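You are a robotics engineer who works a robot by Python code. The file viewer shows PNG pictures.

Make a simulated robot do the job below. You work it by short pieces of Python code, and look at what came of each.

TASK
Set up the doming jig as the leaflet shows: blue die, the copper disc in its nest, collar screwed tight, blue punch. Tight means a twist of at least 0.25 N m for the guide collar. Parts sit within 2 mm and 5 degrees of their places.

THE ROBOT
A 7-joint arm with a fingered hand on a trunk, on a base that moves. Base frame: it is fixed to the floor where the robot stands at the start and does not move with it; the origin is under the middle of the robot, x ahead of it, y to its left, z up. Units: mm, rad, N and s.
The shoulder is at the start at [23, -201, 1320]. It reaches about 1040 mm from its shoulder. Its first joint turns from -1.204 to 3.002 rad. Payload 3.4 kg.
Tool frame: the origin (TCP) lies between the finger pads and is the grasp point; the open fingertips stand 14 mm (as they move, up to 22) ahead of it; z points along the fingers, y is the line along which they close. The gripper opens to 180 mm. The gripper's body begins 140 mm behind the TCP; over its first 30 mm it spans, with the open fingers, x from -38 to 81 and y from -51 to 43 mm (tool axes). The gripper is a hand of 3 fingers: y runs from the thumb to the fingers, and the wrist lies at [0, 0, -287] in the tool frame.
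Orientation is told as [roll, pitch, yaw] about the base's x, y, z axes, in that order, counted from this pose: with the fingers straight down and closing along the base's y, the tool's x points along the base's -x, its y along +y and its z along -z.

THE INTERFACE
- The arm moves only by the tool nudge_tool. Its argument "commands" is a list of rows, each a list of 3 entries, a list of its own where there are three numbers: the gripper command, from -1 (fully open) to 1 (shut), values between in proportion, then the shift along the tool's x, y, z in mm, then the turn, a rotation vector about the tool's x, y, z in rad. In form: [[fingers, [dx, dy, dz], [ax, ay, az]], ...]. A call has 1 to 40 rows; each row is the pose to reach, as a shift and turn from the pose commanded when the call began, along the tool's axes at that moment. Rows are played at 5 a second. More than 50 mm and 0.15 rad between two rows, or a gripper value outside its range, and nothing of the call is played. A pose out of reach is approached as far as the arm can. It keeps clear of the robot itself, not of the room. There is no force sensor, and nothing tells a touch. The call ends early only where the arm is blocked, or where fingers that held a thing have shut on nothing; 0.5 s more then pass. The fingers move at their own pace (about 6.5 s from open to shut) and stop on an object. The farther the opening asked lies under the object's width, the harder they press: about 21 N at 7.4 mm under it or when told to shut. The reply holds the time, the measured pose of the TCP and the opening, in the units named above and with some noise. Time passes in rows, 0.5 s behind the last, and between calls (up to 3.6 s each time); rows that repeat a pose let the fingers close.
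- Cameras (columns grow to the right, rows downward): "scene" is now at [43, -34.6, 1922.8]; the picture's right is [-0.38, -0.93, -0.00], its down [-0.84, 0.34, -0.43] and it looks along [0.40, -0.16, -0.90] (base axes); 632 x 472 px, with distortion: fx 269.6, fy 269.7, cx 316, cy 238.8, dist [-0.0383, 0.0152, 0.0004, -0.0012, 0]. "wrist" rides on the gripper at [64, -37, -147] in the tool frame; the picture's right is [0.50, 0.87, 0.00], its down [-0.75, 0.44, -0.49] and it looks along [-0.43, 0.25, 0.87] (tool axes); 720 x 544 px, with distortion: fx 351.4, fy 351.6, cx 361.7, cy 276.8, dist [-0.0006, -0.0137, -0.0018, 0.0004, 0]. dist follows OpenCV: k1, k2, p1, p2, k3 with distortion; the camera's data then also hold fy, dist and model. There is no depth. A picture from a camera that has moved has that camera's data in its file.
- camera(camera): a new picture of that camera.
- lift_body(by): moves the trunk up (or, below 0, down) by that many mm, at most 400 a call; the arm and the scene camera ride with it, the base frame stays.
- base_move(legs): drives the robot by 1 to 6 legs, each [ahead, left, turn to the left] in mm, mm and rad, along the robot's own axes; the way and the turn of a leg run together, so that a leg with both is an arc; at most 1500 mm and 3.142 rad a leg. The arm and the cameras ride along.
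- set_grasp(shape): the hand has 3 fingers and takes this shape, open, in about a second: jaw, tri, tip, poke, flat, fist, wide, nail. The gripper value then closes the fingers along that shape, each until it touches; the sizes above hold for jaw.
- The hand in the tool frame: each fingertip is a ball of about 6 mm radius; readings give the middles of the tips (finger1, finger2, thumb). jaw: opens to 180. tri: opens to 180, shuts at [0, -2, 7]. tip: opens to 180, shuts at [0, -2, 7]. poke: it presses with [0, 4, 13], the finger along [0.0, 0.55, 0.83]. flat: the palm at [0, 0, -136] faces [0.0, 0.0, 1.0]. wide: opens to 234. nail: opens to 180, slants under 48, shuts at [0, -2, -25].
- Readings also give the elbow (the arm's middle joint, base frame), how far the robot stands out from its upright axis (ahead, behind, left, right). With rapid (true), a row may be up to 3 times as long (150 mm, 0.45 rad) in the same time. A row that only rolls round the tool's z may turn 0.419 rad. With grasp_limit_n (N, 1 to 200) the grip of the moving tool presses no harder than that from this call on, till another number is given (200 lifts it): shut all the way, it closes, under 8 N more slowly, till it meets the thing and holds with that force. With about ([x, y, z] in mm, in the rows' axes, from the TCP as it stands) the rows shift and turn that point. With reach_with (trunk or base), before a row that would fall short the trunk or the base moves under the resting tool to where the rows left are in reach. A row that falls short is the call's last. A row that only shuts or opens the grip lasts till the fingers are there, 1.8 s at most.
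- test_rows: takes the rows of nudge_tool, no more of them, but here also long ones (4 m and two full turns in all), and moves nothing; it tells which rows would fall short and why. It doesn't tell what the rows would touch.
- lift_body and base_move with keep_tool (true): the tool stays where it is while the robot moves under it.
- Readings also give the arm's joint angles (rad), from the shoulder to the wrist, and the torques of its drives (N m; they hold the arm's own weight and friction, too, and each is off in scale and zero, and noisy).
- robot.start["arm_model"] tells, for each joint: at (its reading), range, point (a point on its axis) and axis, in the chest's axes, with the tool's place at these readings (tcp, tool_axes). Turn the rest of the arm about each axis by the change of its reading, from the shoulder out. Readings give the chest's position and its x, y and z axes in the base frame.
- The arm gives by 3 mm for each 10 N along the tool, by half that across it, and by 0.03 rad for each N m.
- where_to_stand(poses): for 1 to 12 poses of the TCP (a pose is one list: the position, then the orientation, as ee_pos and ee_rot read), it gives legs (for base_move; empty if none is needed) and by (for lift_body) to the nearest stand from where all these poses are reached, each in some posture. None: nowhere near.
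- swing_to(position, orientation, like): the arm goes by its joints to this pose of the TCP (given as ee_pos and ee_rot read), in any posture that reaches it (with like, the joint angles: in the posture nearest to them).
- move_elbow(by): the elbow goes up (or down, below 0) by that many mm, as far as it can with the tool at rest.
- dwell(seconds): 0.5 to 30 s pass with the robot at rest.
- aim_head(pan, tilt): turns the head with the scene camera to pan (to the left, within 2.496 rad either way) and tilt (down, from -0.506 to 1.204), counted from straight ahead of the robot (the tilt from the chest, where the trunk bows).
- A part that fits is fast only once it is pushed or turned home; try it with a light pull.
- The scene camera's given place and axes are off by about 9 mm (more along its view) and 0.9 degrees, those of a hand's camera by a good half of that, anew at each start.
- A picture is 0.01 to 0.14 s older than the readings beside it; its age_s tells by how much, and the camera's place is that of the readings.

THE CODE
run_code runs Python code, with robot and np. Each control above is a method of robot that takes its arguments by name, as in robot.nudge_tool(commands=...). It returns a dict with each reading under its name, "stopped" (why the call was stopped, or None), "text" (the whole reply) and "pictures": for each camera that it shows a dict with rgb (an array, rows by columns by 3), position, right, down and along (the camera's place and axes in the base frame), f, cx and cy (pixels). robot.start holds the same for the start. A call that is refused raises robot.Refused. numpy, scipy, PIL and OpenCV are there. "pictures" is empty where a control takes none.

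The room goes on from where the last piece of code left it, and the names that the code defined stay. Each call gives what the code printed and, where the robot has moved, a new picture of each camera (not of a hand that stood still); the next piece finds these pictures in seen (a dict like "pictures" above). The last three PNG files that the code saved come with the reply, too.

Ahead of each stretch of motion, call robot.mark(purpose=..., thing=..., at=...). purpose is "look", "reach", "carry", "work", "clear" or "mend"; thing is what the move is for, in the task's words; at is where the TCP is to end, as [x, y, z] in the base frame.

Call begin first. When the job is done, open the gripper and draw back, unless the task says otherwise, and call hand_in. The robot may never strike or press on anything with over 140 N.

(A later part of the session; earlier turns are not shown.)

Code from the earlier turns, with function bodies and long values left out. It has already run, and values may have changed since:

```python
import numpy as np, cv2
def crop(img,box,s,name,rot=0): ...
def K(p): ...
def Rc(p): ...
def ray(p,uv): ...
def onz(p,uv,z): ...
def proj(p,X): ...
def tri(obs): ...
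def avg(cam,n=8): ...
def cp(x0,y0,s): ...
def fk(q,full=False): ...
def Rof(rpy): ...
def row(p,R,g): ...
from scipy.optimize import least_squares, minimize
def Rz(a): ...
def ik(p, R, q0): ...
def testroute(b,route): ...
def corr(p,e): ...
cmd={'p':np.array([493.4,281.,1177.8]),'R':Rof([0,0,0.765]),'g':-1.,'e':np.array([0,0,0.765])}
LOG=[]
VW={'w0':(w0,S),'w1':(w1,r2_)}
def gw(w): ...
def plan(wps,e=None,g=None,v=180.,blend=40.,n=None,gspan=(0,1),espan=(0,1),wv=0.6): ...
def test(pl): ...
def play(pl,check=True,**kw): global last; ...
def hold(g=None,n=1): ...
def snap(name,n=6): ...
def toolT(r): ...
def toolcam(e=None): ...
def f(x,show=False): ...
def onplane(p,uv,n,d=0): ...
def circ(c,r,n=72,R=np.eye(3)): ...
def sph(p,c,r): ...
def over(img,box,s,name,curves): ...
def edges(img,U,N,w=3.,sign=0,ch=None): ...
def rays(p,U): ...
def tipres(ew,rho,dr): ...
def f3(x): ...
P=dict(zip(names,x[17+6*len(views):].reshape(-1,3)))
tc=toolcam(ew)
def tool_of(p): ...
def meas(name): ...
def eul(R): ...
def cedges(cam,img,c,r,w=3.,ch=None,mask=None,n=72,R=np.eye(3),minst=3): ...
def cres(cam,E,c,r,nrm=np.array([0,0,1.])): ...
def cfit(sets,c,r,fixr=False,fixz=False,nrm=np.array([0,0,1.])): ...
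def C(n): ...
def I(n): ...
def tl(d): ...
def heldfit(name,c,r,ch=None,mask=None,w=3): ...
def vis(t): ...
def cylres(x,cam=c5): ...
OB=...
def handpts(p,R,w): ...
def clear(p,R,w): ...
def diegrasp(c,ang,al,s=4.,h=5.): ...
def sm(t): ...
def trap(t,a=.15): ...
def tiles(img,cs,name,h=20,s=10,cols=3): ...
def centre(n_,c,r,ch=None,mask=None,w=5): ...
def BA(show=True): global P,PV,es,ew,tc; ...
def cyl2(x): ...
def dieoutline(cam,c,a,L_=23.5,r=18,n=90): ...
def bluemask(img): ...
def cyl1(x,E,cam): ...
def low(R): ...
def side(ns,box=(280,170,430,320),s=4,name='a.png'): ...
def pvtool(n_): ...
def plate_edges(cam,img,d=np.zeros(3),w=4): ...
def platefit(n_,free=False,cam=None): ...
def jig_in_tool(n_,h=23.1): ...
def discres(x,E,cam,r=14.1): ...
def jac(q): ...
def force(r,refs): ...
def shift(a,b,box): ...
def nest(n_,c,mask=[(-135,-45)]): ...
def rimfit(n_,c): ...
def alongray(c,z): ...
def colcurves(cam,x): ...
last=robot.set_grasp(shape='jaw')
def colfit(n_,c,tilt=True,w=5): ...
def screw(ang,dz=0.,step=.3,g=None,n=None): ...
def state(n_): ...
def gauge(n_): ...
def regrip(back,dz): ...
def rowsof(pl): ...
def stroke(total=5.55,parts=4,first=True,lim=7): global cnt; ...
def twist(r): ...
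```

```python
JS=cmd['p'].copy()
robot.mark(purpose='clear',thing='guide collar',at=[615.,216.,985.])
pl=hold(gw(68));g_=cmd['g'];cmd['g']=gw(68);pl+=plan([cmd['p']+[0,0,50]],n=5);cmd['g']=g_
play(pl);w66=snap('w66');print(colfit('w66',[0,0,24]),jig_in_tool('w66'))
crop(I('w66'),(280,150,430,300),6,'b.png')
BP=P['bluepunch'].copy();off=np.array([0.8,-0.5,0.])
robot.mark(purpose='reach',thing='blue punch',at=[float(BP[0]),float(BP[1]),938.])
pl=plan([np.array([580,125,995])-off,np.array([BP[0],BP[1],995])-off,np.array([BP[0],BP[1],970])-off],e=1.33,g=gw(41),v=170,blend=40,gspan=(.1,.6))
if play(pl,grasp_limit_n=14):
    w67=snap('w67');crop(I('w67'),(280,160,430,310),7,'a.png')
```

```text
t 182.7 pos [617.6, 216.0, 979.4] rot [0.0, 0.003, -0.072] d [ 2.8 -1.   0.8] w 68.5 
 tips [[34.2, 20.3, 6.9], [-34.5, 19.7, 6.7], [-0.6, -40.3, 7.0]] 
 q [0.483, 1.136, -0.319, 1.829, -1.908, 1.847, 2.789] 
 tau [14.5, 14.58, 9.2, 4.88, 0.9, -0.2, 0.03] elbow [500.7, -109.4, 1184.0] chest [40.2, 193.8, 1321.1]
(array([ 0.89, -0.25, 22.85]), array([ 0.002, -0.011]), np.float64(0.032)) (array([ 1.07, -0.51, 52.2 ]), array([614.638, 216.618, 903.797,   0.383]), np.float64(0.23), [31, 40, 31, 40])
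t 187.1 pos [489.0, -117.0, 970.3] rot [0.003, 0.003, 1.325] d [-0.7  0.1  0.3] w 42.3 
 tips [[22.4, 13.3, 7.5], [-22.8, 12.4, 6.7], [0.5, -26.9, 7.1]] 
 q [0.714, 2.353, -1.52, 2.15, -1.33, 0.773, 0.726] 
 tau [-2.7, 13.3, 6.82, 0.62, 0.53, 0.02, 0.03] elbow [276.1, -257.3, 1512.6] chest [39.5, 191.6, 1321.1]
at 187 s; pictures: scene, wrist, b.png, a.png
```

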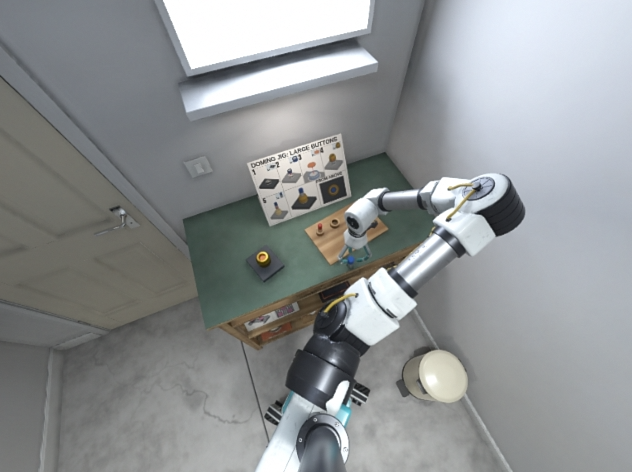

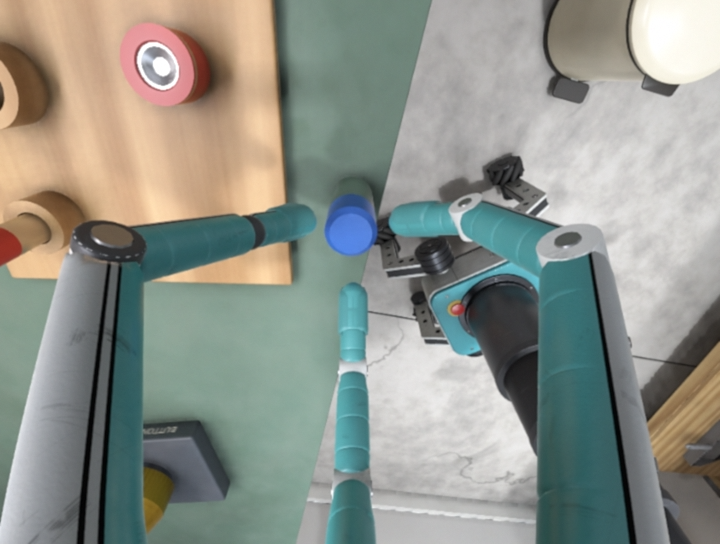

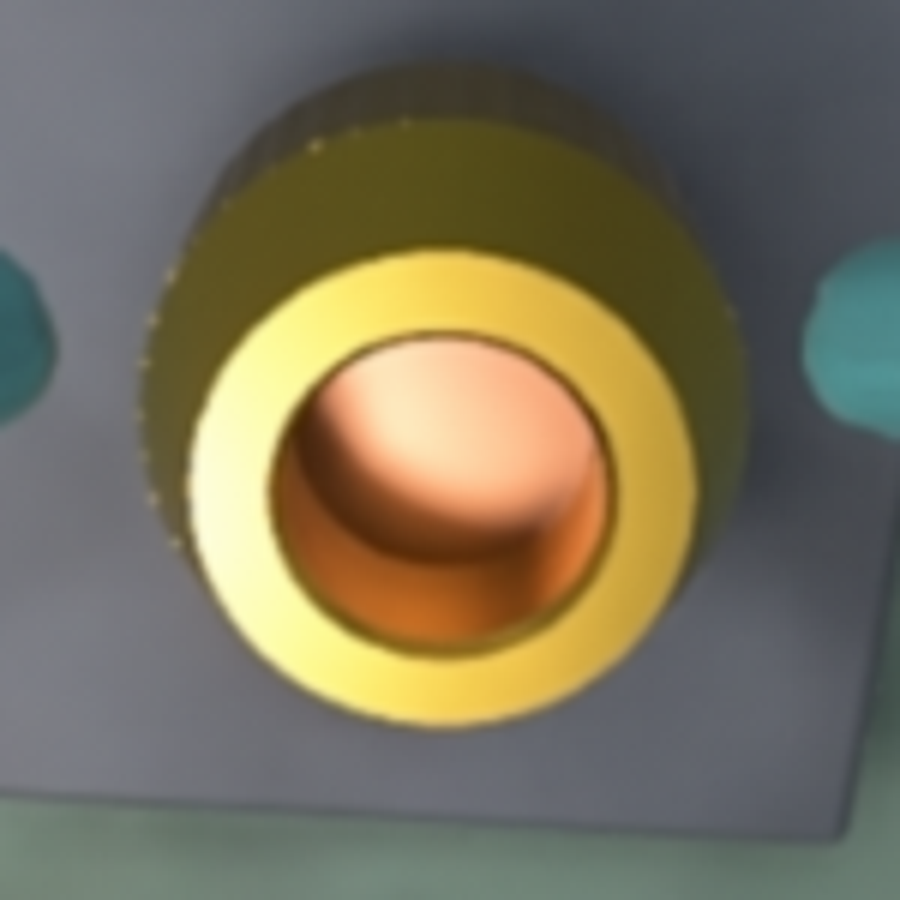

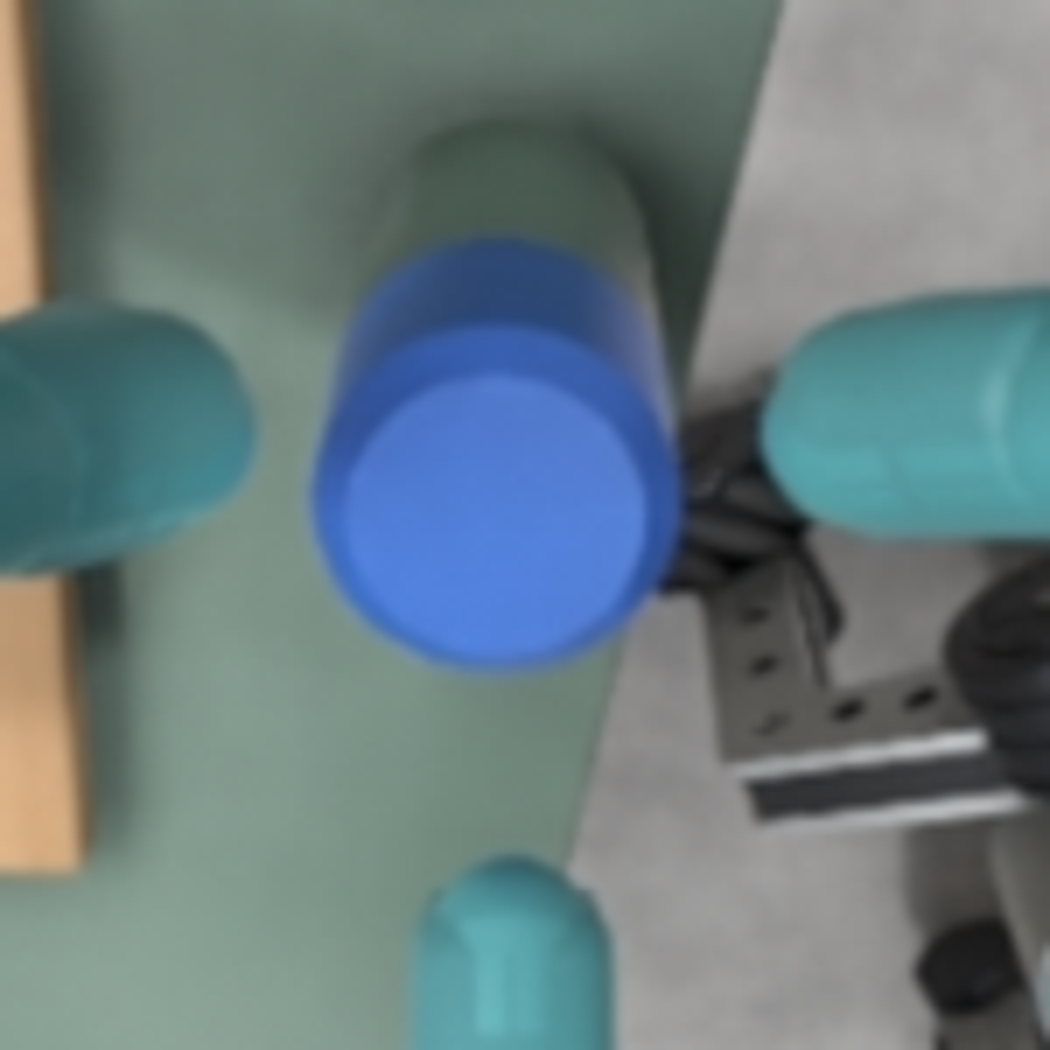

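```python
c,r_,e,E=centre('w67',BP,11,ch=[-1,-1,-1],w=3);t,R=meas('w67');pt=R.T@(c-t);print(c,r_,e,pt,t,eul(R))
c2,r2,e2,E2=centre('w67',c-[0,0,3],13.5,ch=[.3,.3,-1],w=2,mask=[(-10,190)]);print(c2,r2,e2,R.T@(c2-t))
for n_ in ('w6','w27','w28'):
    cam=PV.get(n_,C(n_));print(n_,proj(cam,BP))
over(I('w28'),(130,400,240,535),8,'a.png',[proj(C('w28'),circ(BP,r_)),proj(C('w28'),circ(BP-[0,0,3],r2)),proj(C('w28'),circ([BP[0],BP[1],882],r2))])
over(I('w67'),(310,165,400,265),10,'b.png',[proj(C('w67'),circ(c,r_)),proj(C('w67'),circ(c-[0,0,3],r2)),proj(C('w67'),circ([c[0],c[1],882],r2))])
```

```text
[ 490.49189323 -118.20723661  948.84395276] 11.096513731873738 0.05130425833393826 [ 0.12220052 -1.53402013 22.13852401] [ 489.11019802 -117.72447525  970.98758065] [0.00344629 0.00040518 1.32440142]
[ 490.56954516 -118.40669218  945.84395279] 14.0034530404055 0.05176193907053417 [ 0.29547656 -1.66831426 25.13814943]
w6 [[221.60344741 490.00085452]]
w27 [[178.25096397 481.13030152]]
w28 [[162.08815223 518.3731328 ]]
at 187 s; pictures: a.png, b.png
```

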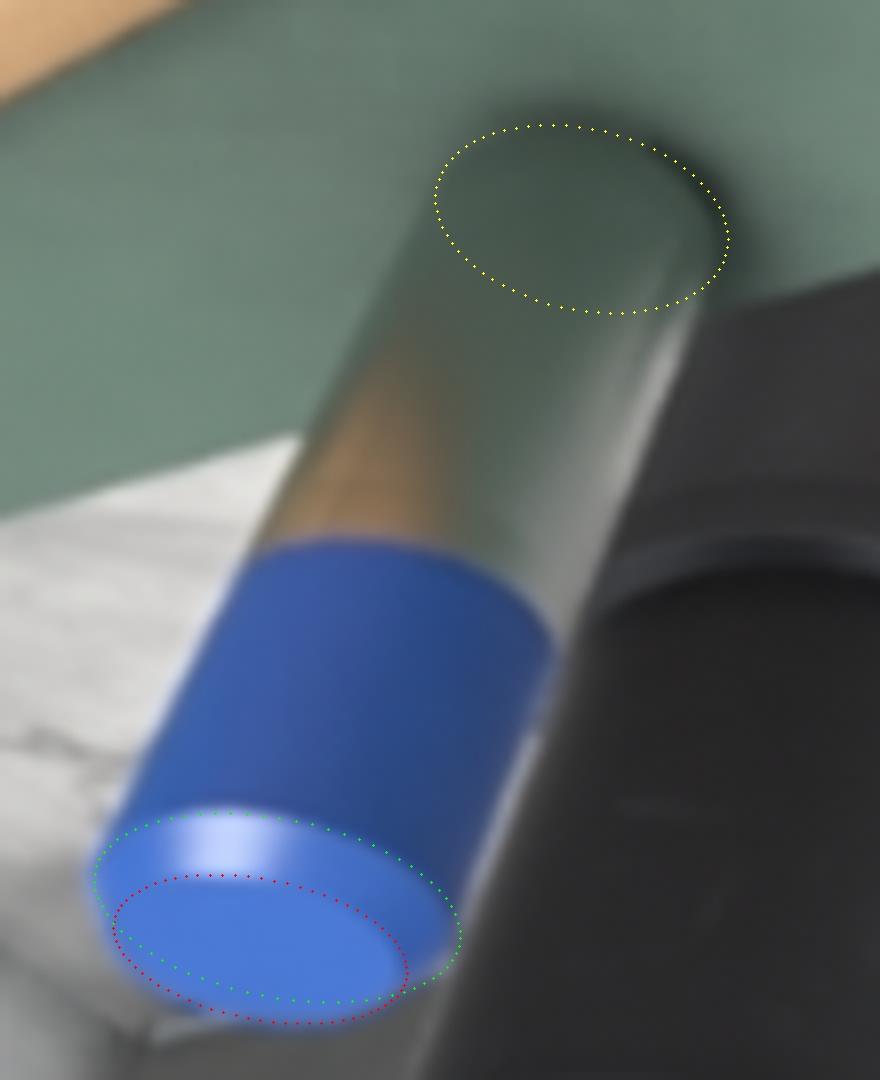

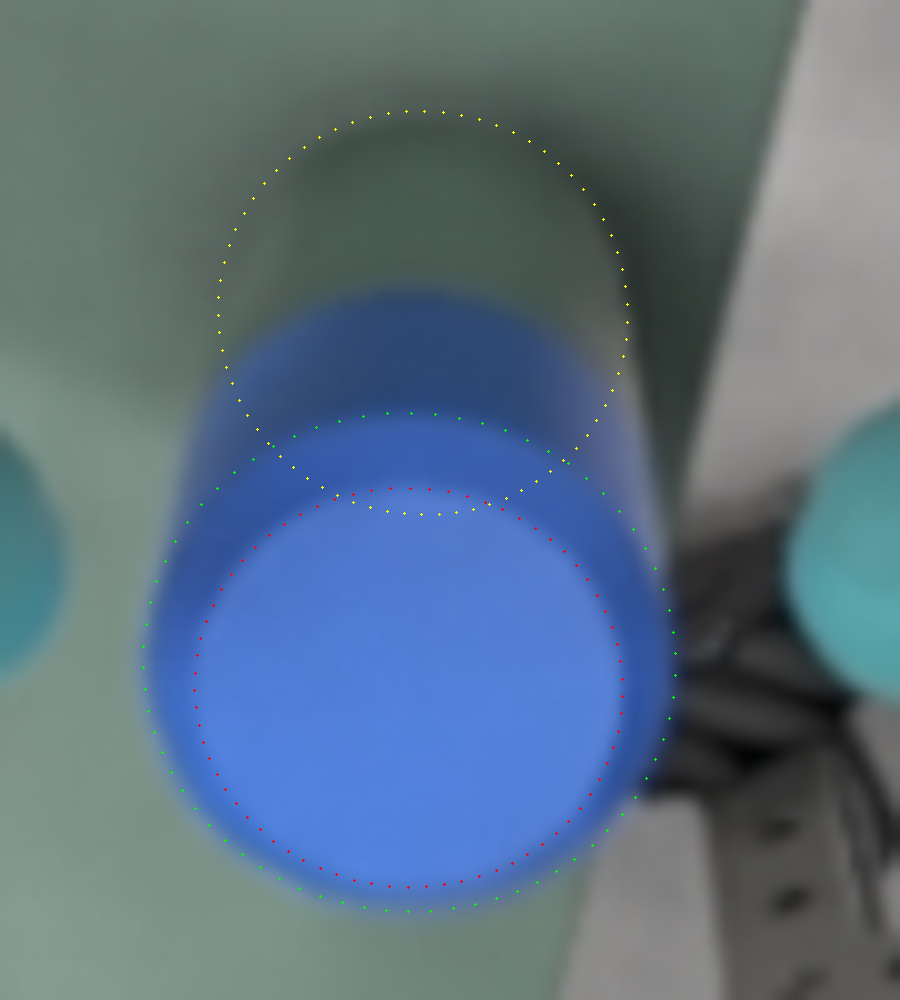

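```python
def punchfit(n_,c):
    c=np.array(c,float)
    for it in range(3):
        E1=cedges(tc,I(n_),c,11.05,w=3 if it==0 else 1.5,ch=[-1,-1,-1],minst=1)
        E2=cedges(tc,I(n_),c+[0,0,3],13.95,w=3 if it==0 else 1.5,ch=[.3,.5,-1],mask=[(0,180)])
        s=least_squares(lambda x:np.r_[cres(tc,E1,x,11.05),cres(tc,E2,x+[0,0,3],13.95)],c,loss='soft_l1',f_scale=.1);c=s.x
    return c.round(2),np.median(np.abs(s.fun)).round(3)
print(punchfit('w67',pt))
play(plan([tl([.2,-1.5,10]),tl([.2,-1.5,34])],e=[-0.002,-0.001,1.33],n=6,blend=6));w68=snap('w68');c,e=punchfit('w68',[0,0,-12]);print(c,e,alongray(c,-12))
if np.hypot(*alongray(c,-12)[:2])<1.3:
    play(hold(1.,4),grasp_limit_n=14);w69=snap('w69');print(punchfit('w69',[0,0,-12]));side(['w68','w69'])
```

```text
(array([ 0.23, -1.6 , 21.95]), np.float64(0.054))
t 188.6 pos [492.3, -117.5, 934.9] rot [0.003, 0.003, 1.325] d [ 1.2  0.1 -1.1] w 42.3 
 tips [[22.4, 13.3, 7.5], [-22.8, 12.4, 6.7], [0.5, -26.9, 7.1]] 
 q [0.693, 2.272, -1.567, 2.117, -1.389, 0.705, 0.773] 
 tau [-2.35, 14.25, 6.06, 0.97, 0.47, -0.17, -0.01] elbow [301.2, -259.4, 1493.8] chest [39.7, 191.5, 1321.1]
[  0.2    1.3  -12.72] 0.084 [ -0.13   1.48 -12.  ]
at 189 s; pictures: scene, wrist
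```

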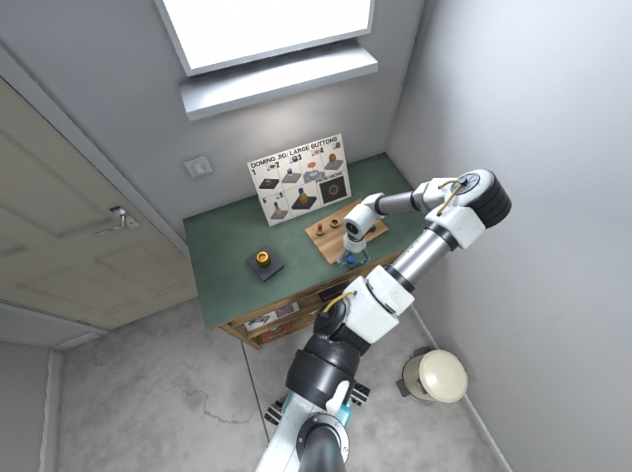

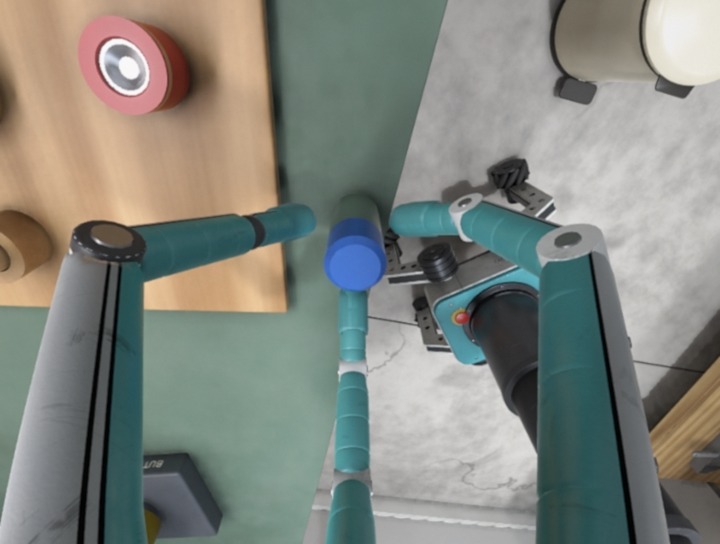

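```python
p1=tl([0.1,1.05,0]);e0=cmd['e'].copy()
play([(p1,e0,gw(37))]+[(p1,e0,1.)]*4,grasp_limit_n=14);w69=snap('w69');print(punchfit('w69',[0,0,-12.5]))
def punchaxis(n_,c):
    c,e=punchfit(n_,c);b=c+[0,0,27.]
    for it in range(2):
        E=cedges(tc,I(n_),b,13.95,w=3 if it==0 else 1.5,ch=[.3,.7,-1],mask=[(-140,-40)]);b,_,e2=cfit([(tc,E)],b,13.95,fixr=True,fixz=True)
    return c,((b-c)[:2]/27).round(3)
for n_ in ('w68','w69'): print(n_,punchaxis(n_,[0,.5,-12.5]))
side(['w68','w69'])
```

```text
t 190.5 pos [491.6, -116.6, 935.0] rot [0.004, 0.003, 1.325] d [ 1.6  0.9 -1. ] w 25.7 
 tips [[15.0, 9.8, 7.2], [-15.6, 9.3, 7.9], [0.5, -17.4, 5.5]] 
 q [0.691, 2.274, -1.569, 2.119, -1.389, 0.703, 0.775] 
 tau [-1.25, 14.45, 6.84, 0.54, 0.57, -0.17, -0.07] elbow [304.2, -262.7, 1494.8] chest [39.7, 191.5, 1321.1]
(array([ -0.24,   0.37, -12.46]), np.float64(0.052))
w68 (array([  0.19,   1.3 , -12.7 ]), array([-0.025,  0.009]))
w69 (array([ -0.23,   0.37, -12.48]), array([-0.023,  0.009]))
at 191 s; pictures: scene, wrist, a.png
```

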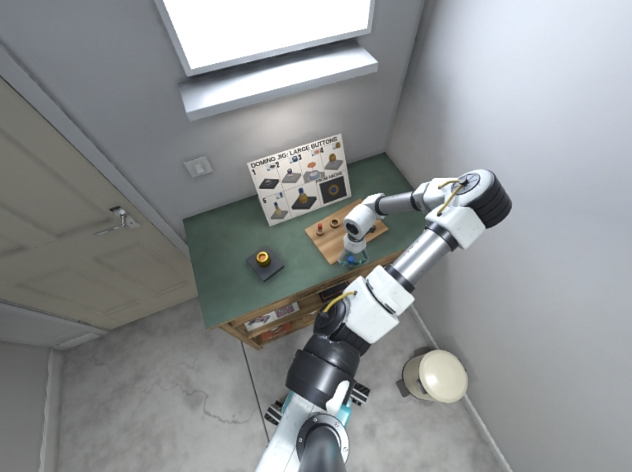

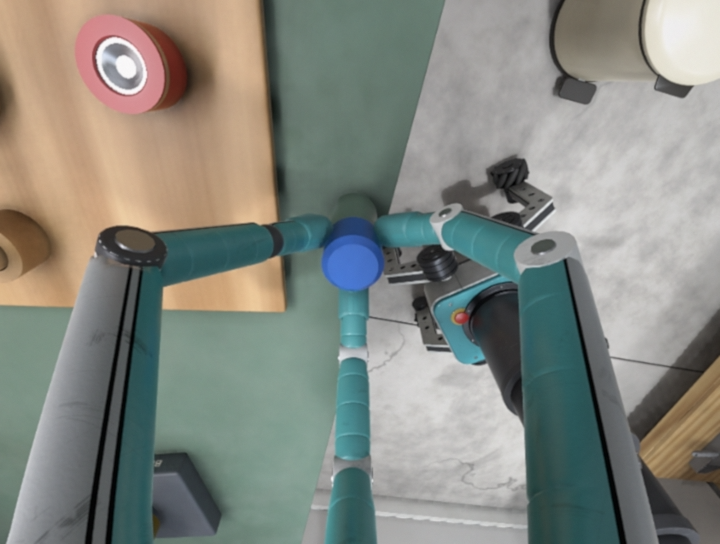

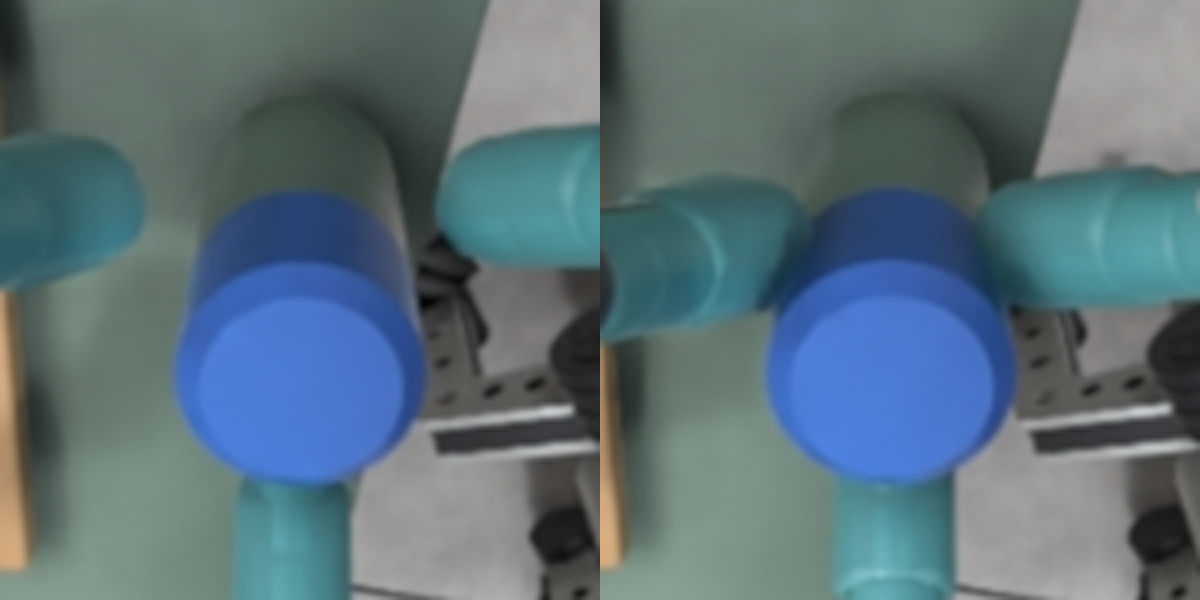

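```python
robot.mark(purpose='carry',thing='blue punch',at=[616.,216.3,989.5])
OB.pop('bluepunch');p0=cmd['p'];off=np.array([1.1,-0.3,0.])
pl=plan([p0+[0,0,45],[560,30,1030],np.array([616,216.3,1034])-off,np.array([616,216.3,1014])-off],v=160,blend=40)
play(pl);w70=snap('w70',10);print(punchaxis('w70',[0,.5,-12.5]),jig_in_tool('w70',52.1))
crop(I('w70'),(290,145,420,300),7,'a.png')
```

```text
t 195.2 pos [616.8, 217.9, 1015.2] rot [-0.003, -0.001, 1.328] d [1.9 1.3 1.2] w 25.7 
 tips [[15.2, 8.4, 7.0], [-14.1, 8.0, 5.8], [0.0, -17.8, 6.6]] 
 q [0.693, 1.239, -0.532, 1.841, -1.784, 1.806, 1.443] 
 tau [15.02, 13.37, 11.07, 3.15, 1.13, -0.14, -0.05] elbow [516.0, -115.1, 1230.5] chest [40.6, 192.9, 1320.0]
(array([  0.16,  -0.43, -12.23]), array([-0.028,  0.012])) (array([ 0.58, -0.51, 60.19]), array([616.658, 214.93 , 902.441,   0.382]), np.float64(0.13), [8, 28, 40, 28])
at 195 s; pictures: scene, wrist, a.png
```

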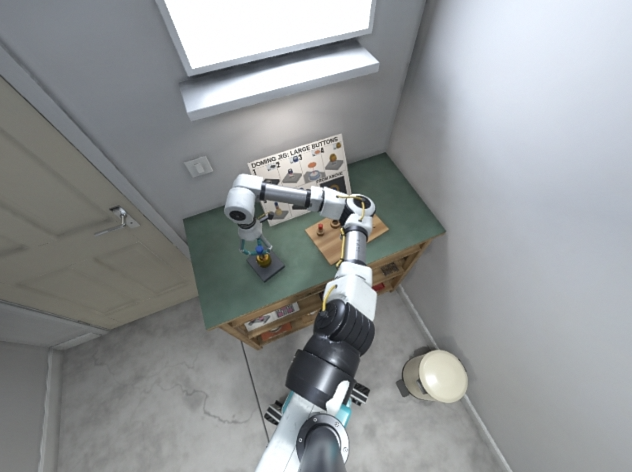

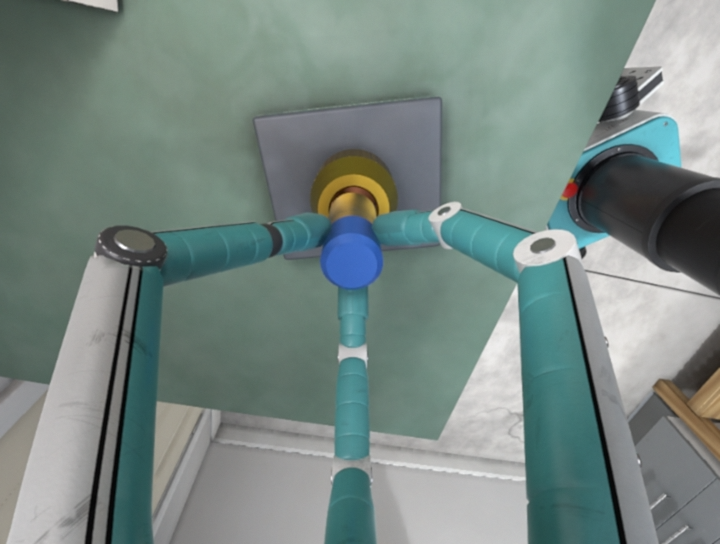

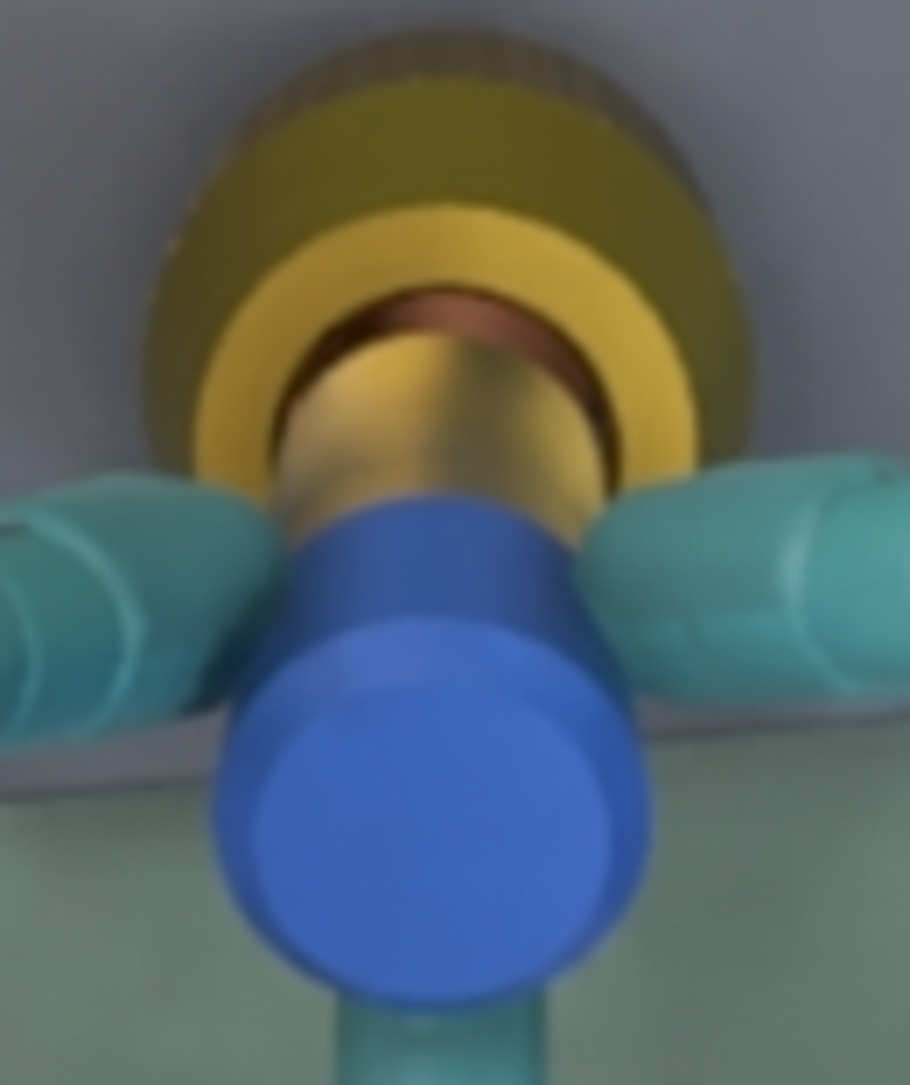

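```python
def arc(n_,c,r,ch,mask,w=3):
    c=np.array(c,float)
    for it in range(3):
        E=cedges(tc,I(n_),c,r,w=w if it==0 else 1.2,ch=ch,mask=mask,minst=.5,n=144);c,_,e=cfit([(tc,E)],c,r,fixr=True,fixz=True)
    return c.round(2),round(e,3)
print('collar outer',arc('w70',[.5,-.5,60.2],21.95,[-1,-.5,0],[(-180,0)]),'mouth',arc('w70',[.5,-.5,60.2],15.2,[1,1,0],[(-180,0)],2))
print('punch end',arc('w70',[.2,-.4,54.3],13.95,[-.5,-1,0],[(-175,-100),(-50,-5)],2))
print('on bench',arc('w69',[0,.4,54.1],13.95,None,[(-110,-30)],2))
```

```text
collar outer (array([ 0.58, -0.48, 60.2 ]), np.float64(0.054)) mouth (array([ 0.77, -0.65, 60.2 ]), np.float64(0.06))
punch end (array([-0.38, -0.52, 54.3 ]), np.float64(0.054))
on bench (array([-0.61, -0.2 , 54.1 ]), np.float64(0.069))
at 195 s; pictures: none, as the robot has not moved
```

```python
REF=[VW['w70'][1]];e0=cmd['e'].copy()
play([(tl(d),e0,1.) for d in [(.5,0,1),(.6,0,3),(.6,0,5.2),(.6,0,7.5),(.6,0,10)]]);w71=snap('w71')
print(punchaxis('w71',[0,-.4,-12.3]),jig_in_tool('w71',52.1),force(last,REF))
side(['w70','w71'],(290,145,420,300),4.5)
```

```text
t 196.6 pos [614.2, 216.7, 1005.3] rot [-0.003, -0.001, 1.328] d [-0.6  0.7  1.3] w 25.7 
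 tips [[15.2, 8.4, 7.0], [-14.1, 8.0, 5.8], [0.0, -17.8, 6.6]] 
 q [0.672, 1.243, -0.538, 1.841, -1.791, 1.78, 1.442] 
 tau [14.56, 13.51, 10.97, 3.97, 1.01, -0.13, -0.01] elbow [513.7, -116.9, 1227.9] chest [40.6, 192.8, 1320.0]
(array([ -0.1 ,  -0.35, -12.16]), array([-0.023,  0.012])) (array([-0.46, -0.33, 49.72]), array([616.796, 214.724, 902.957,   0.384]), np.float64(0.1), [22, 29, 40, 25]) [-0.1  0.1 -0.6]
at 197 s; pictures: scene, wrist, a.png
```

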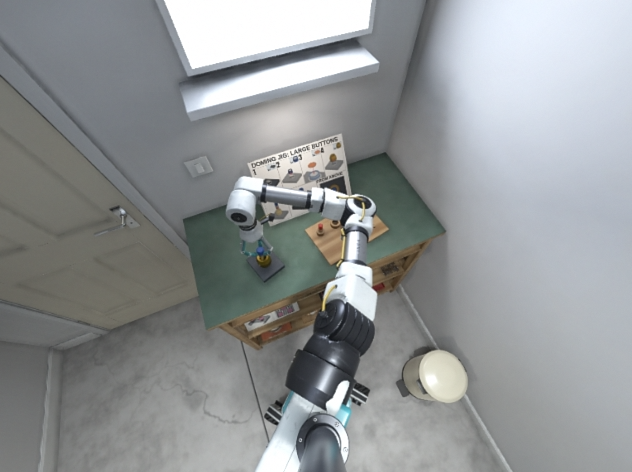

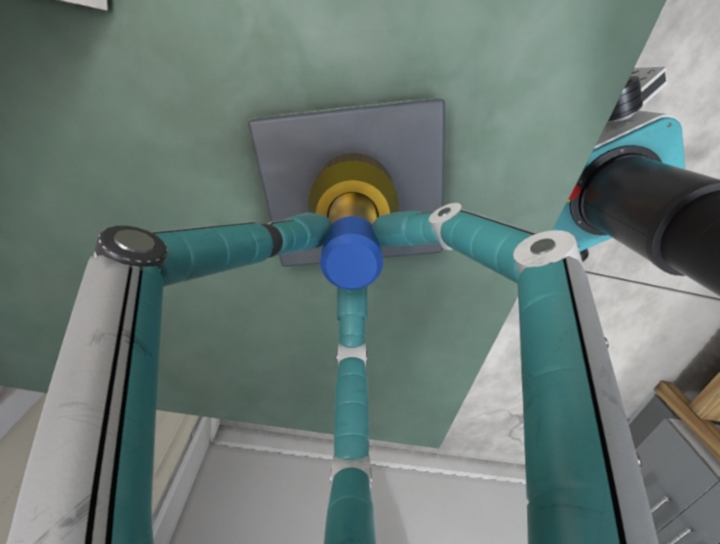

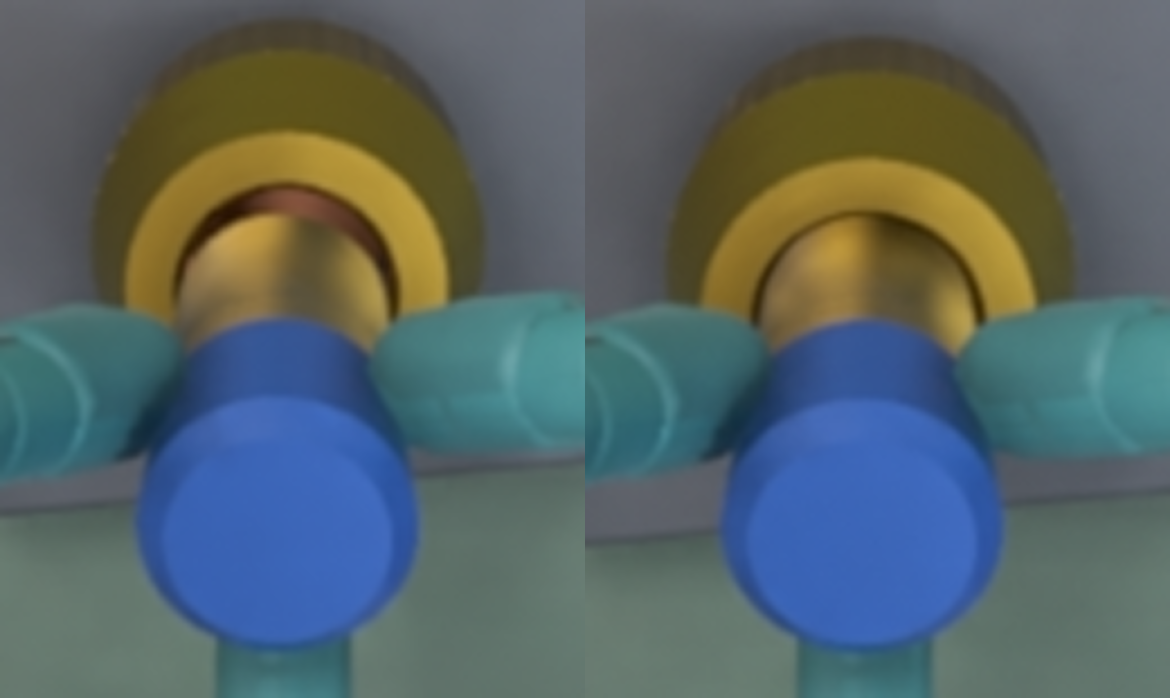

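```python
REF.append(VW['w71'][1])
play([(tl([-.2,0,z_]),e0,1.) for z_ in (3,7,10.5,13,14.5,15.5)]);w72=snap('w72')
print(punchaxis('w72',[0,-.4,-12.3]),jig_in_tool('w72',52.1),force(last,REF))
side(['w71','w72'],(290,145,420,300),4.5)
```

```text
t 198.2 pos [614.9, 216.8, 990.8] rot [-0.001, -0.001, 1.326] d [0.  0.6 2.3] w 25.7 
 tips [[15.1, 8.4, 6.3], [-14.7, 8.4, 5.8], [0.0, -17.8, 6.6]] 
 q [0.649, 1.241, -0.546, 1.838, -1.805, 1.751, 1.438] 
 tau [13.79, 12.49, 9.98, 3.39, 0.85, -0.11, 0.02] elbow [512.6, -117.2, 1224.1] chest [40.3, 192.8, 1320.1]
(array([ -0.03,  -0.69, -12.5 ]), array([-0.022,  0.013])) (array([ 0.14, -0.59, 36.  ]), array([615.022, 215.759, 903.835,   0.381]), np.float64(0.1), [23, 29, 40, 26]) [ 0.  0. -3.]
at 198 s; pictures: scene, wrist, a.png
```

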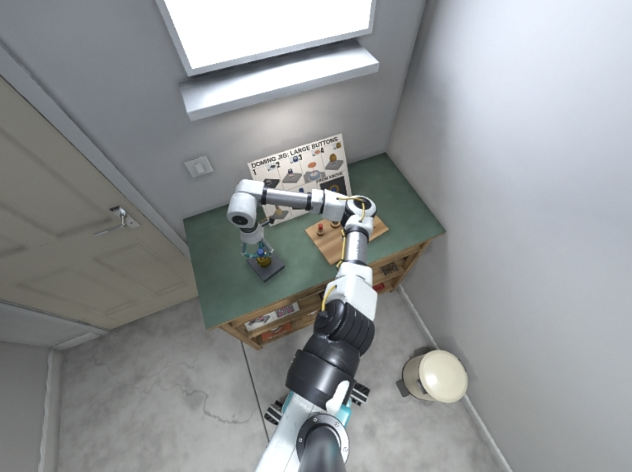

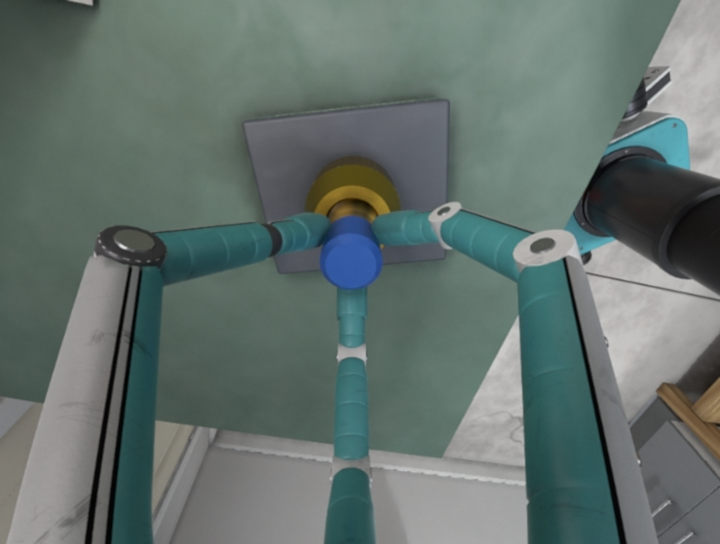

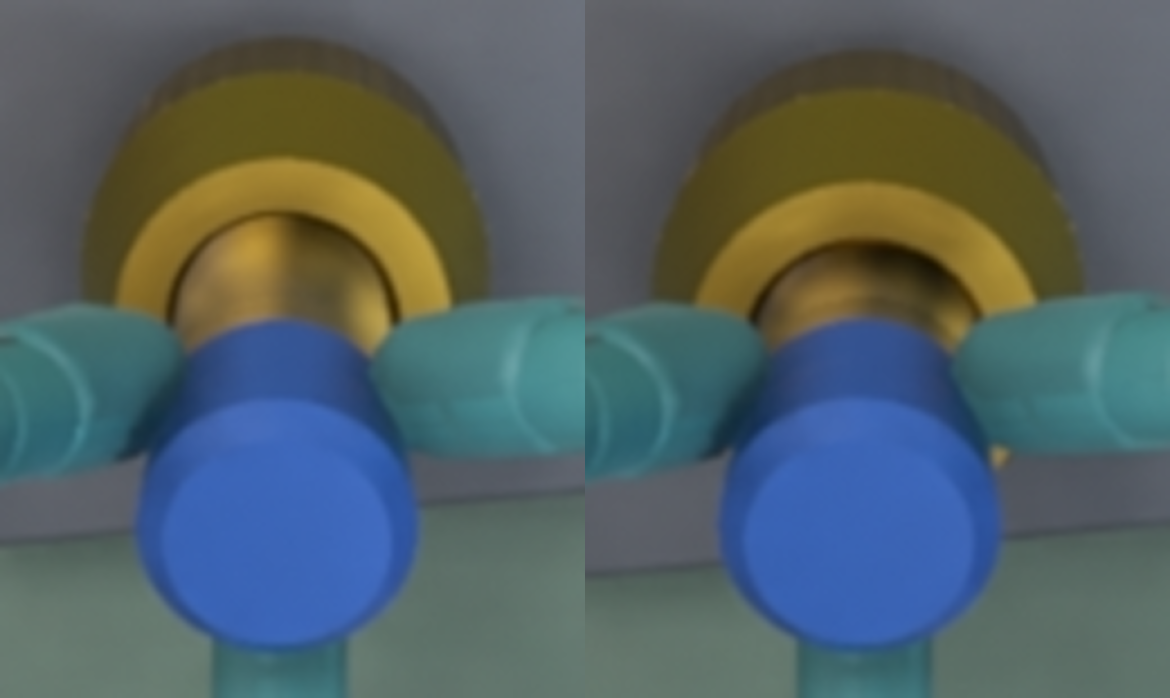

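```python
p0=cmd['p'].copy();end=p0+[-45,-60,120]
robot.mark(purpose='clear',thing='blue punch',at=[float(v) for v in end])
pl=hold(gw(52));g_=cmd['g'];cmd['g']=gw(52);pl+=plan([p0+[0,0,80],end],v=130,blend=30,g=gw(90));cmd['g']=g_
play(pl);w73=snap('w73',12);s2=avg('scene')
x,e,m=platefit('w73');print(x.round(3),e,m);cam=C('w73');ax=x[:3]
cv=[proj(cam,circ(ax+[0,0,52.1],21.95)),proj(cam,circ(ax+[0,0,33.6],28.8)),proj(cam,circ(ax+[0,0,100.4],11.05)),proj(cam,circ(ax+[0,0,97.4],13.95))]
u=proj(cam,ax+[0,0,55])[0].astype(int);box=(u[0]-70,u[1]-70,u[0]+70,u[1]+70)
over(I('w73'),box,7,'a.png',cv);crop(s2['rgb'],(230,140,450,300),5,'b.png')
```

```text
t 201.5 pos [570.9, 155.1, 1108.5] rot [-0.005, -0.001, 1.326] d [ 1.  -1.1  0. ] w 88.9 
 tips [[44.0, 25.9, 6.9], [-44.1, 26.0, 6.9], [0.2, -51.4, 7.0]] 
 q [0.777, 1.515, -0.518, 2.011, -1.51, 1.813, 1.489] 
 tau [9.87, 12.98, 9.83, 1.24, 0.94, -0.05, -0.12] elbow [488.4, -177.2, 1312.7] chest [40.3, 192.6, 1320.5]
[615.348 216.392 901.87    0.384  64.009  53.483] 0.3950884539835471 [26, 23, 40, 40]
at 202 s; pictures: scene, wrist, a.png, b.png
```

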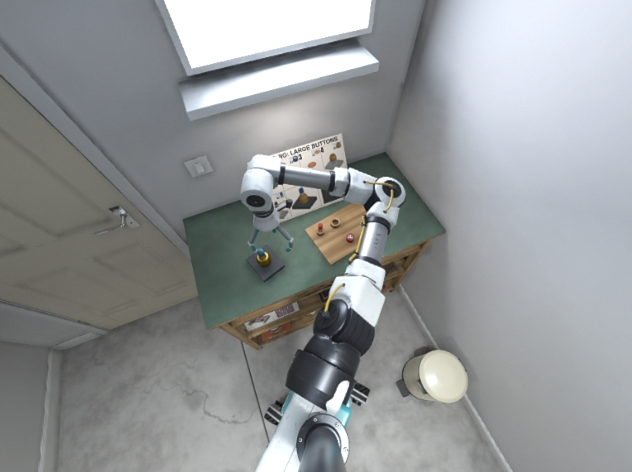

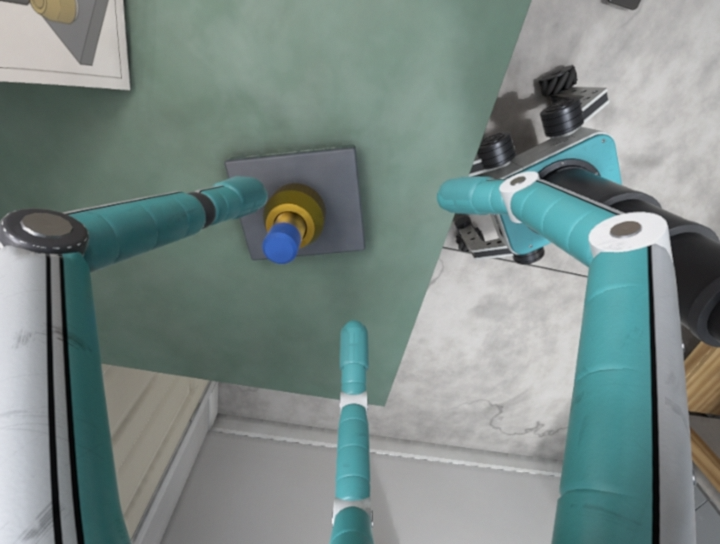

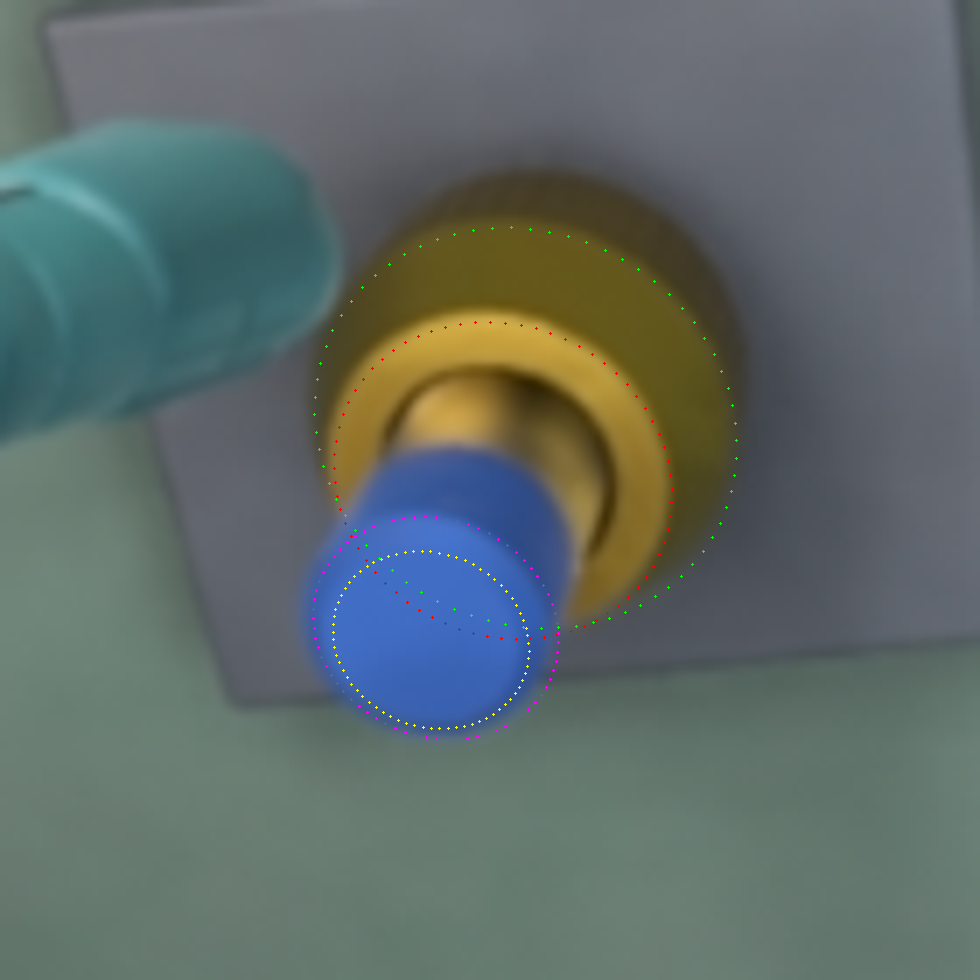

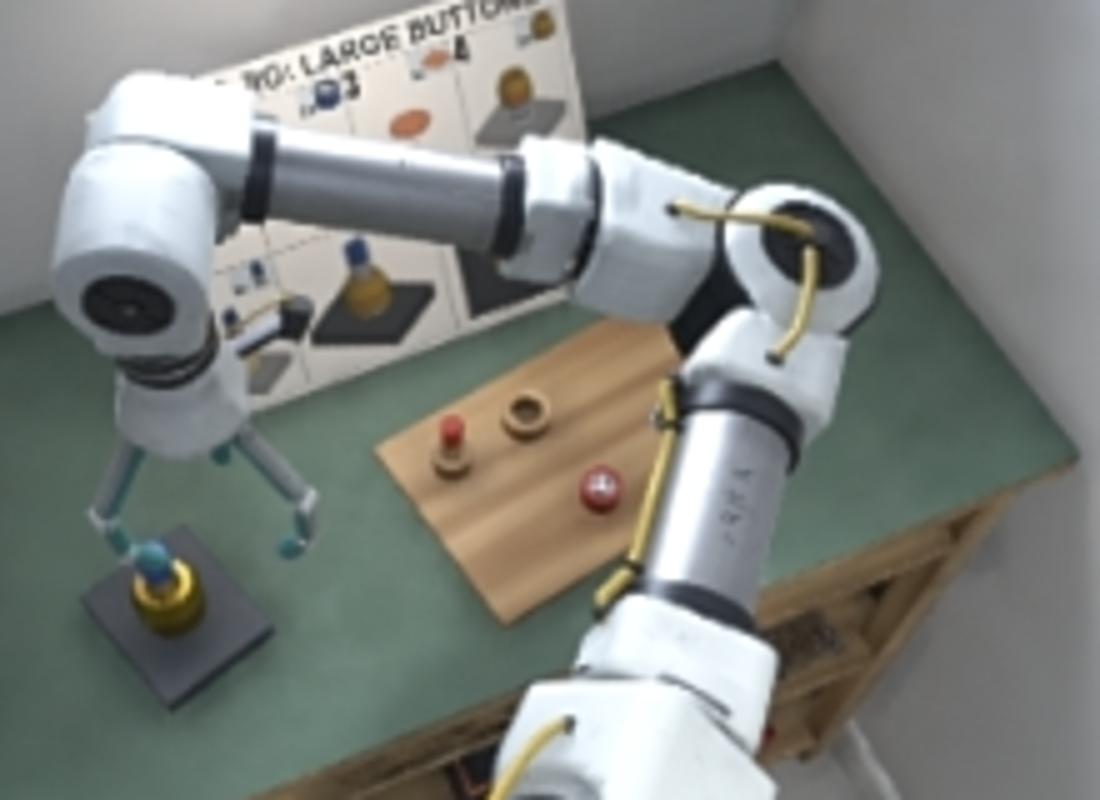

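Request:
hand_in()

```text
Handed in.
```

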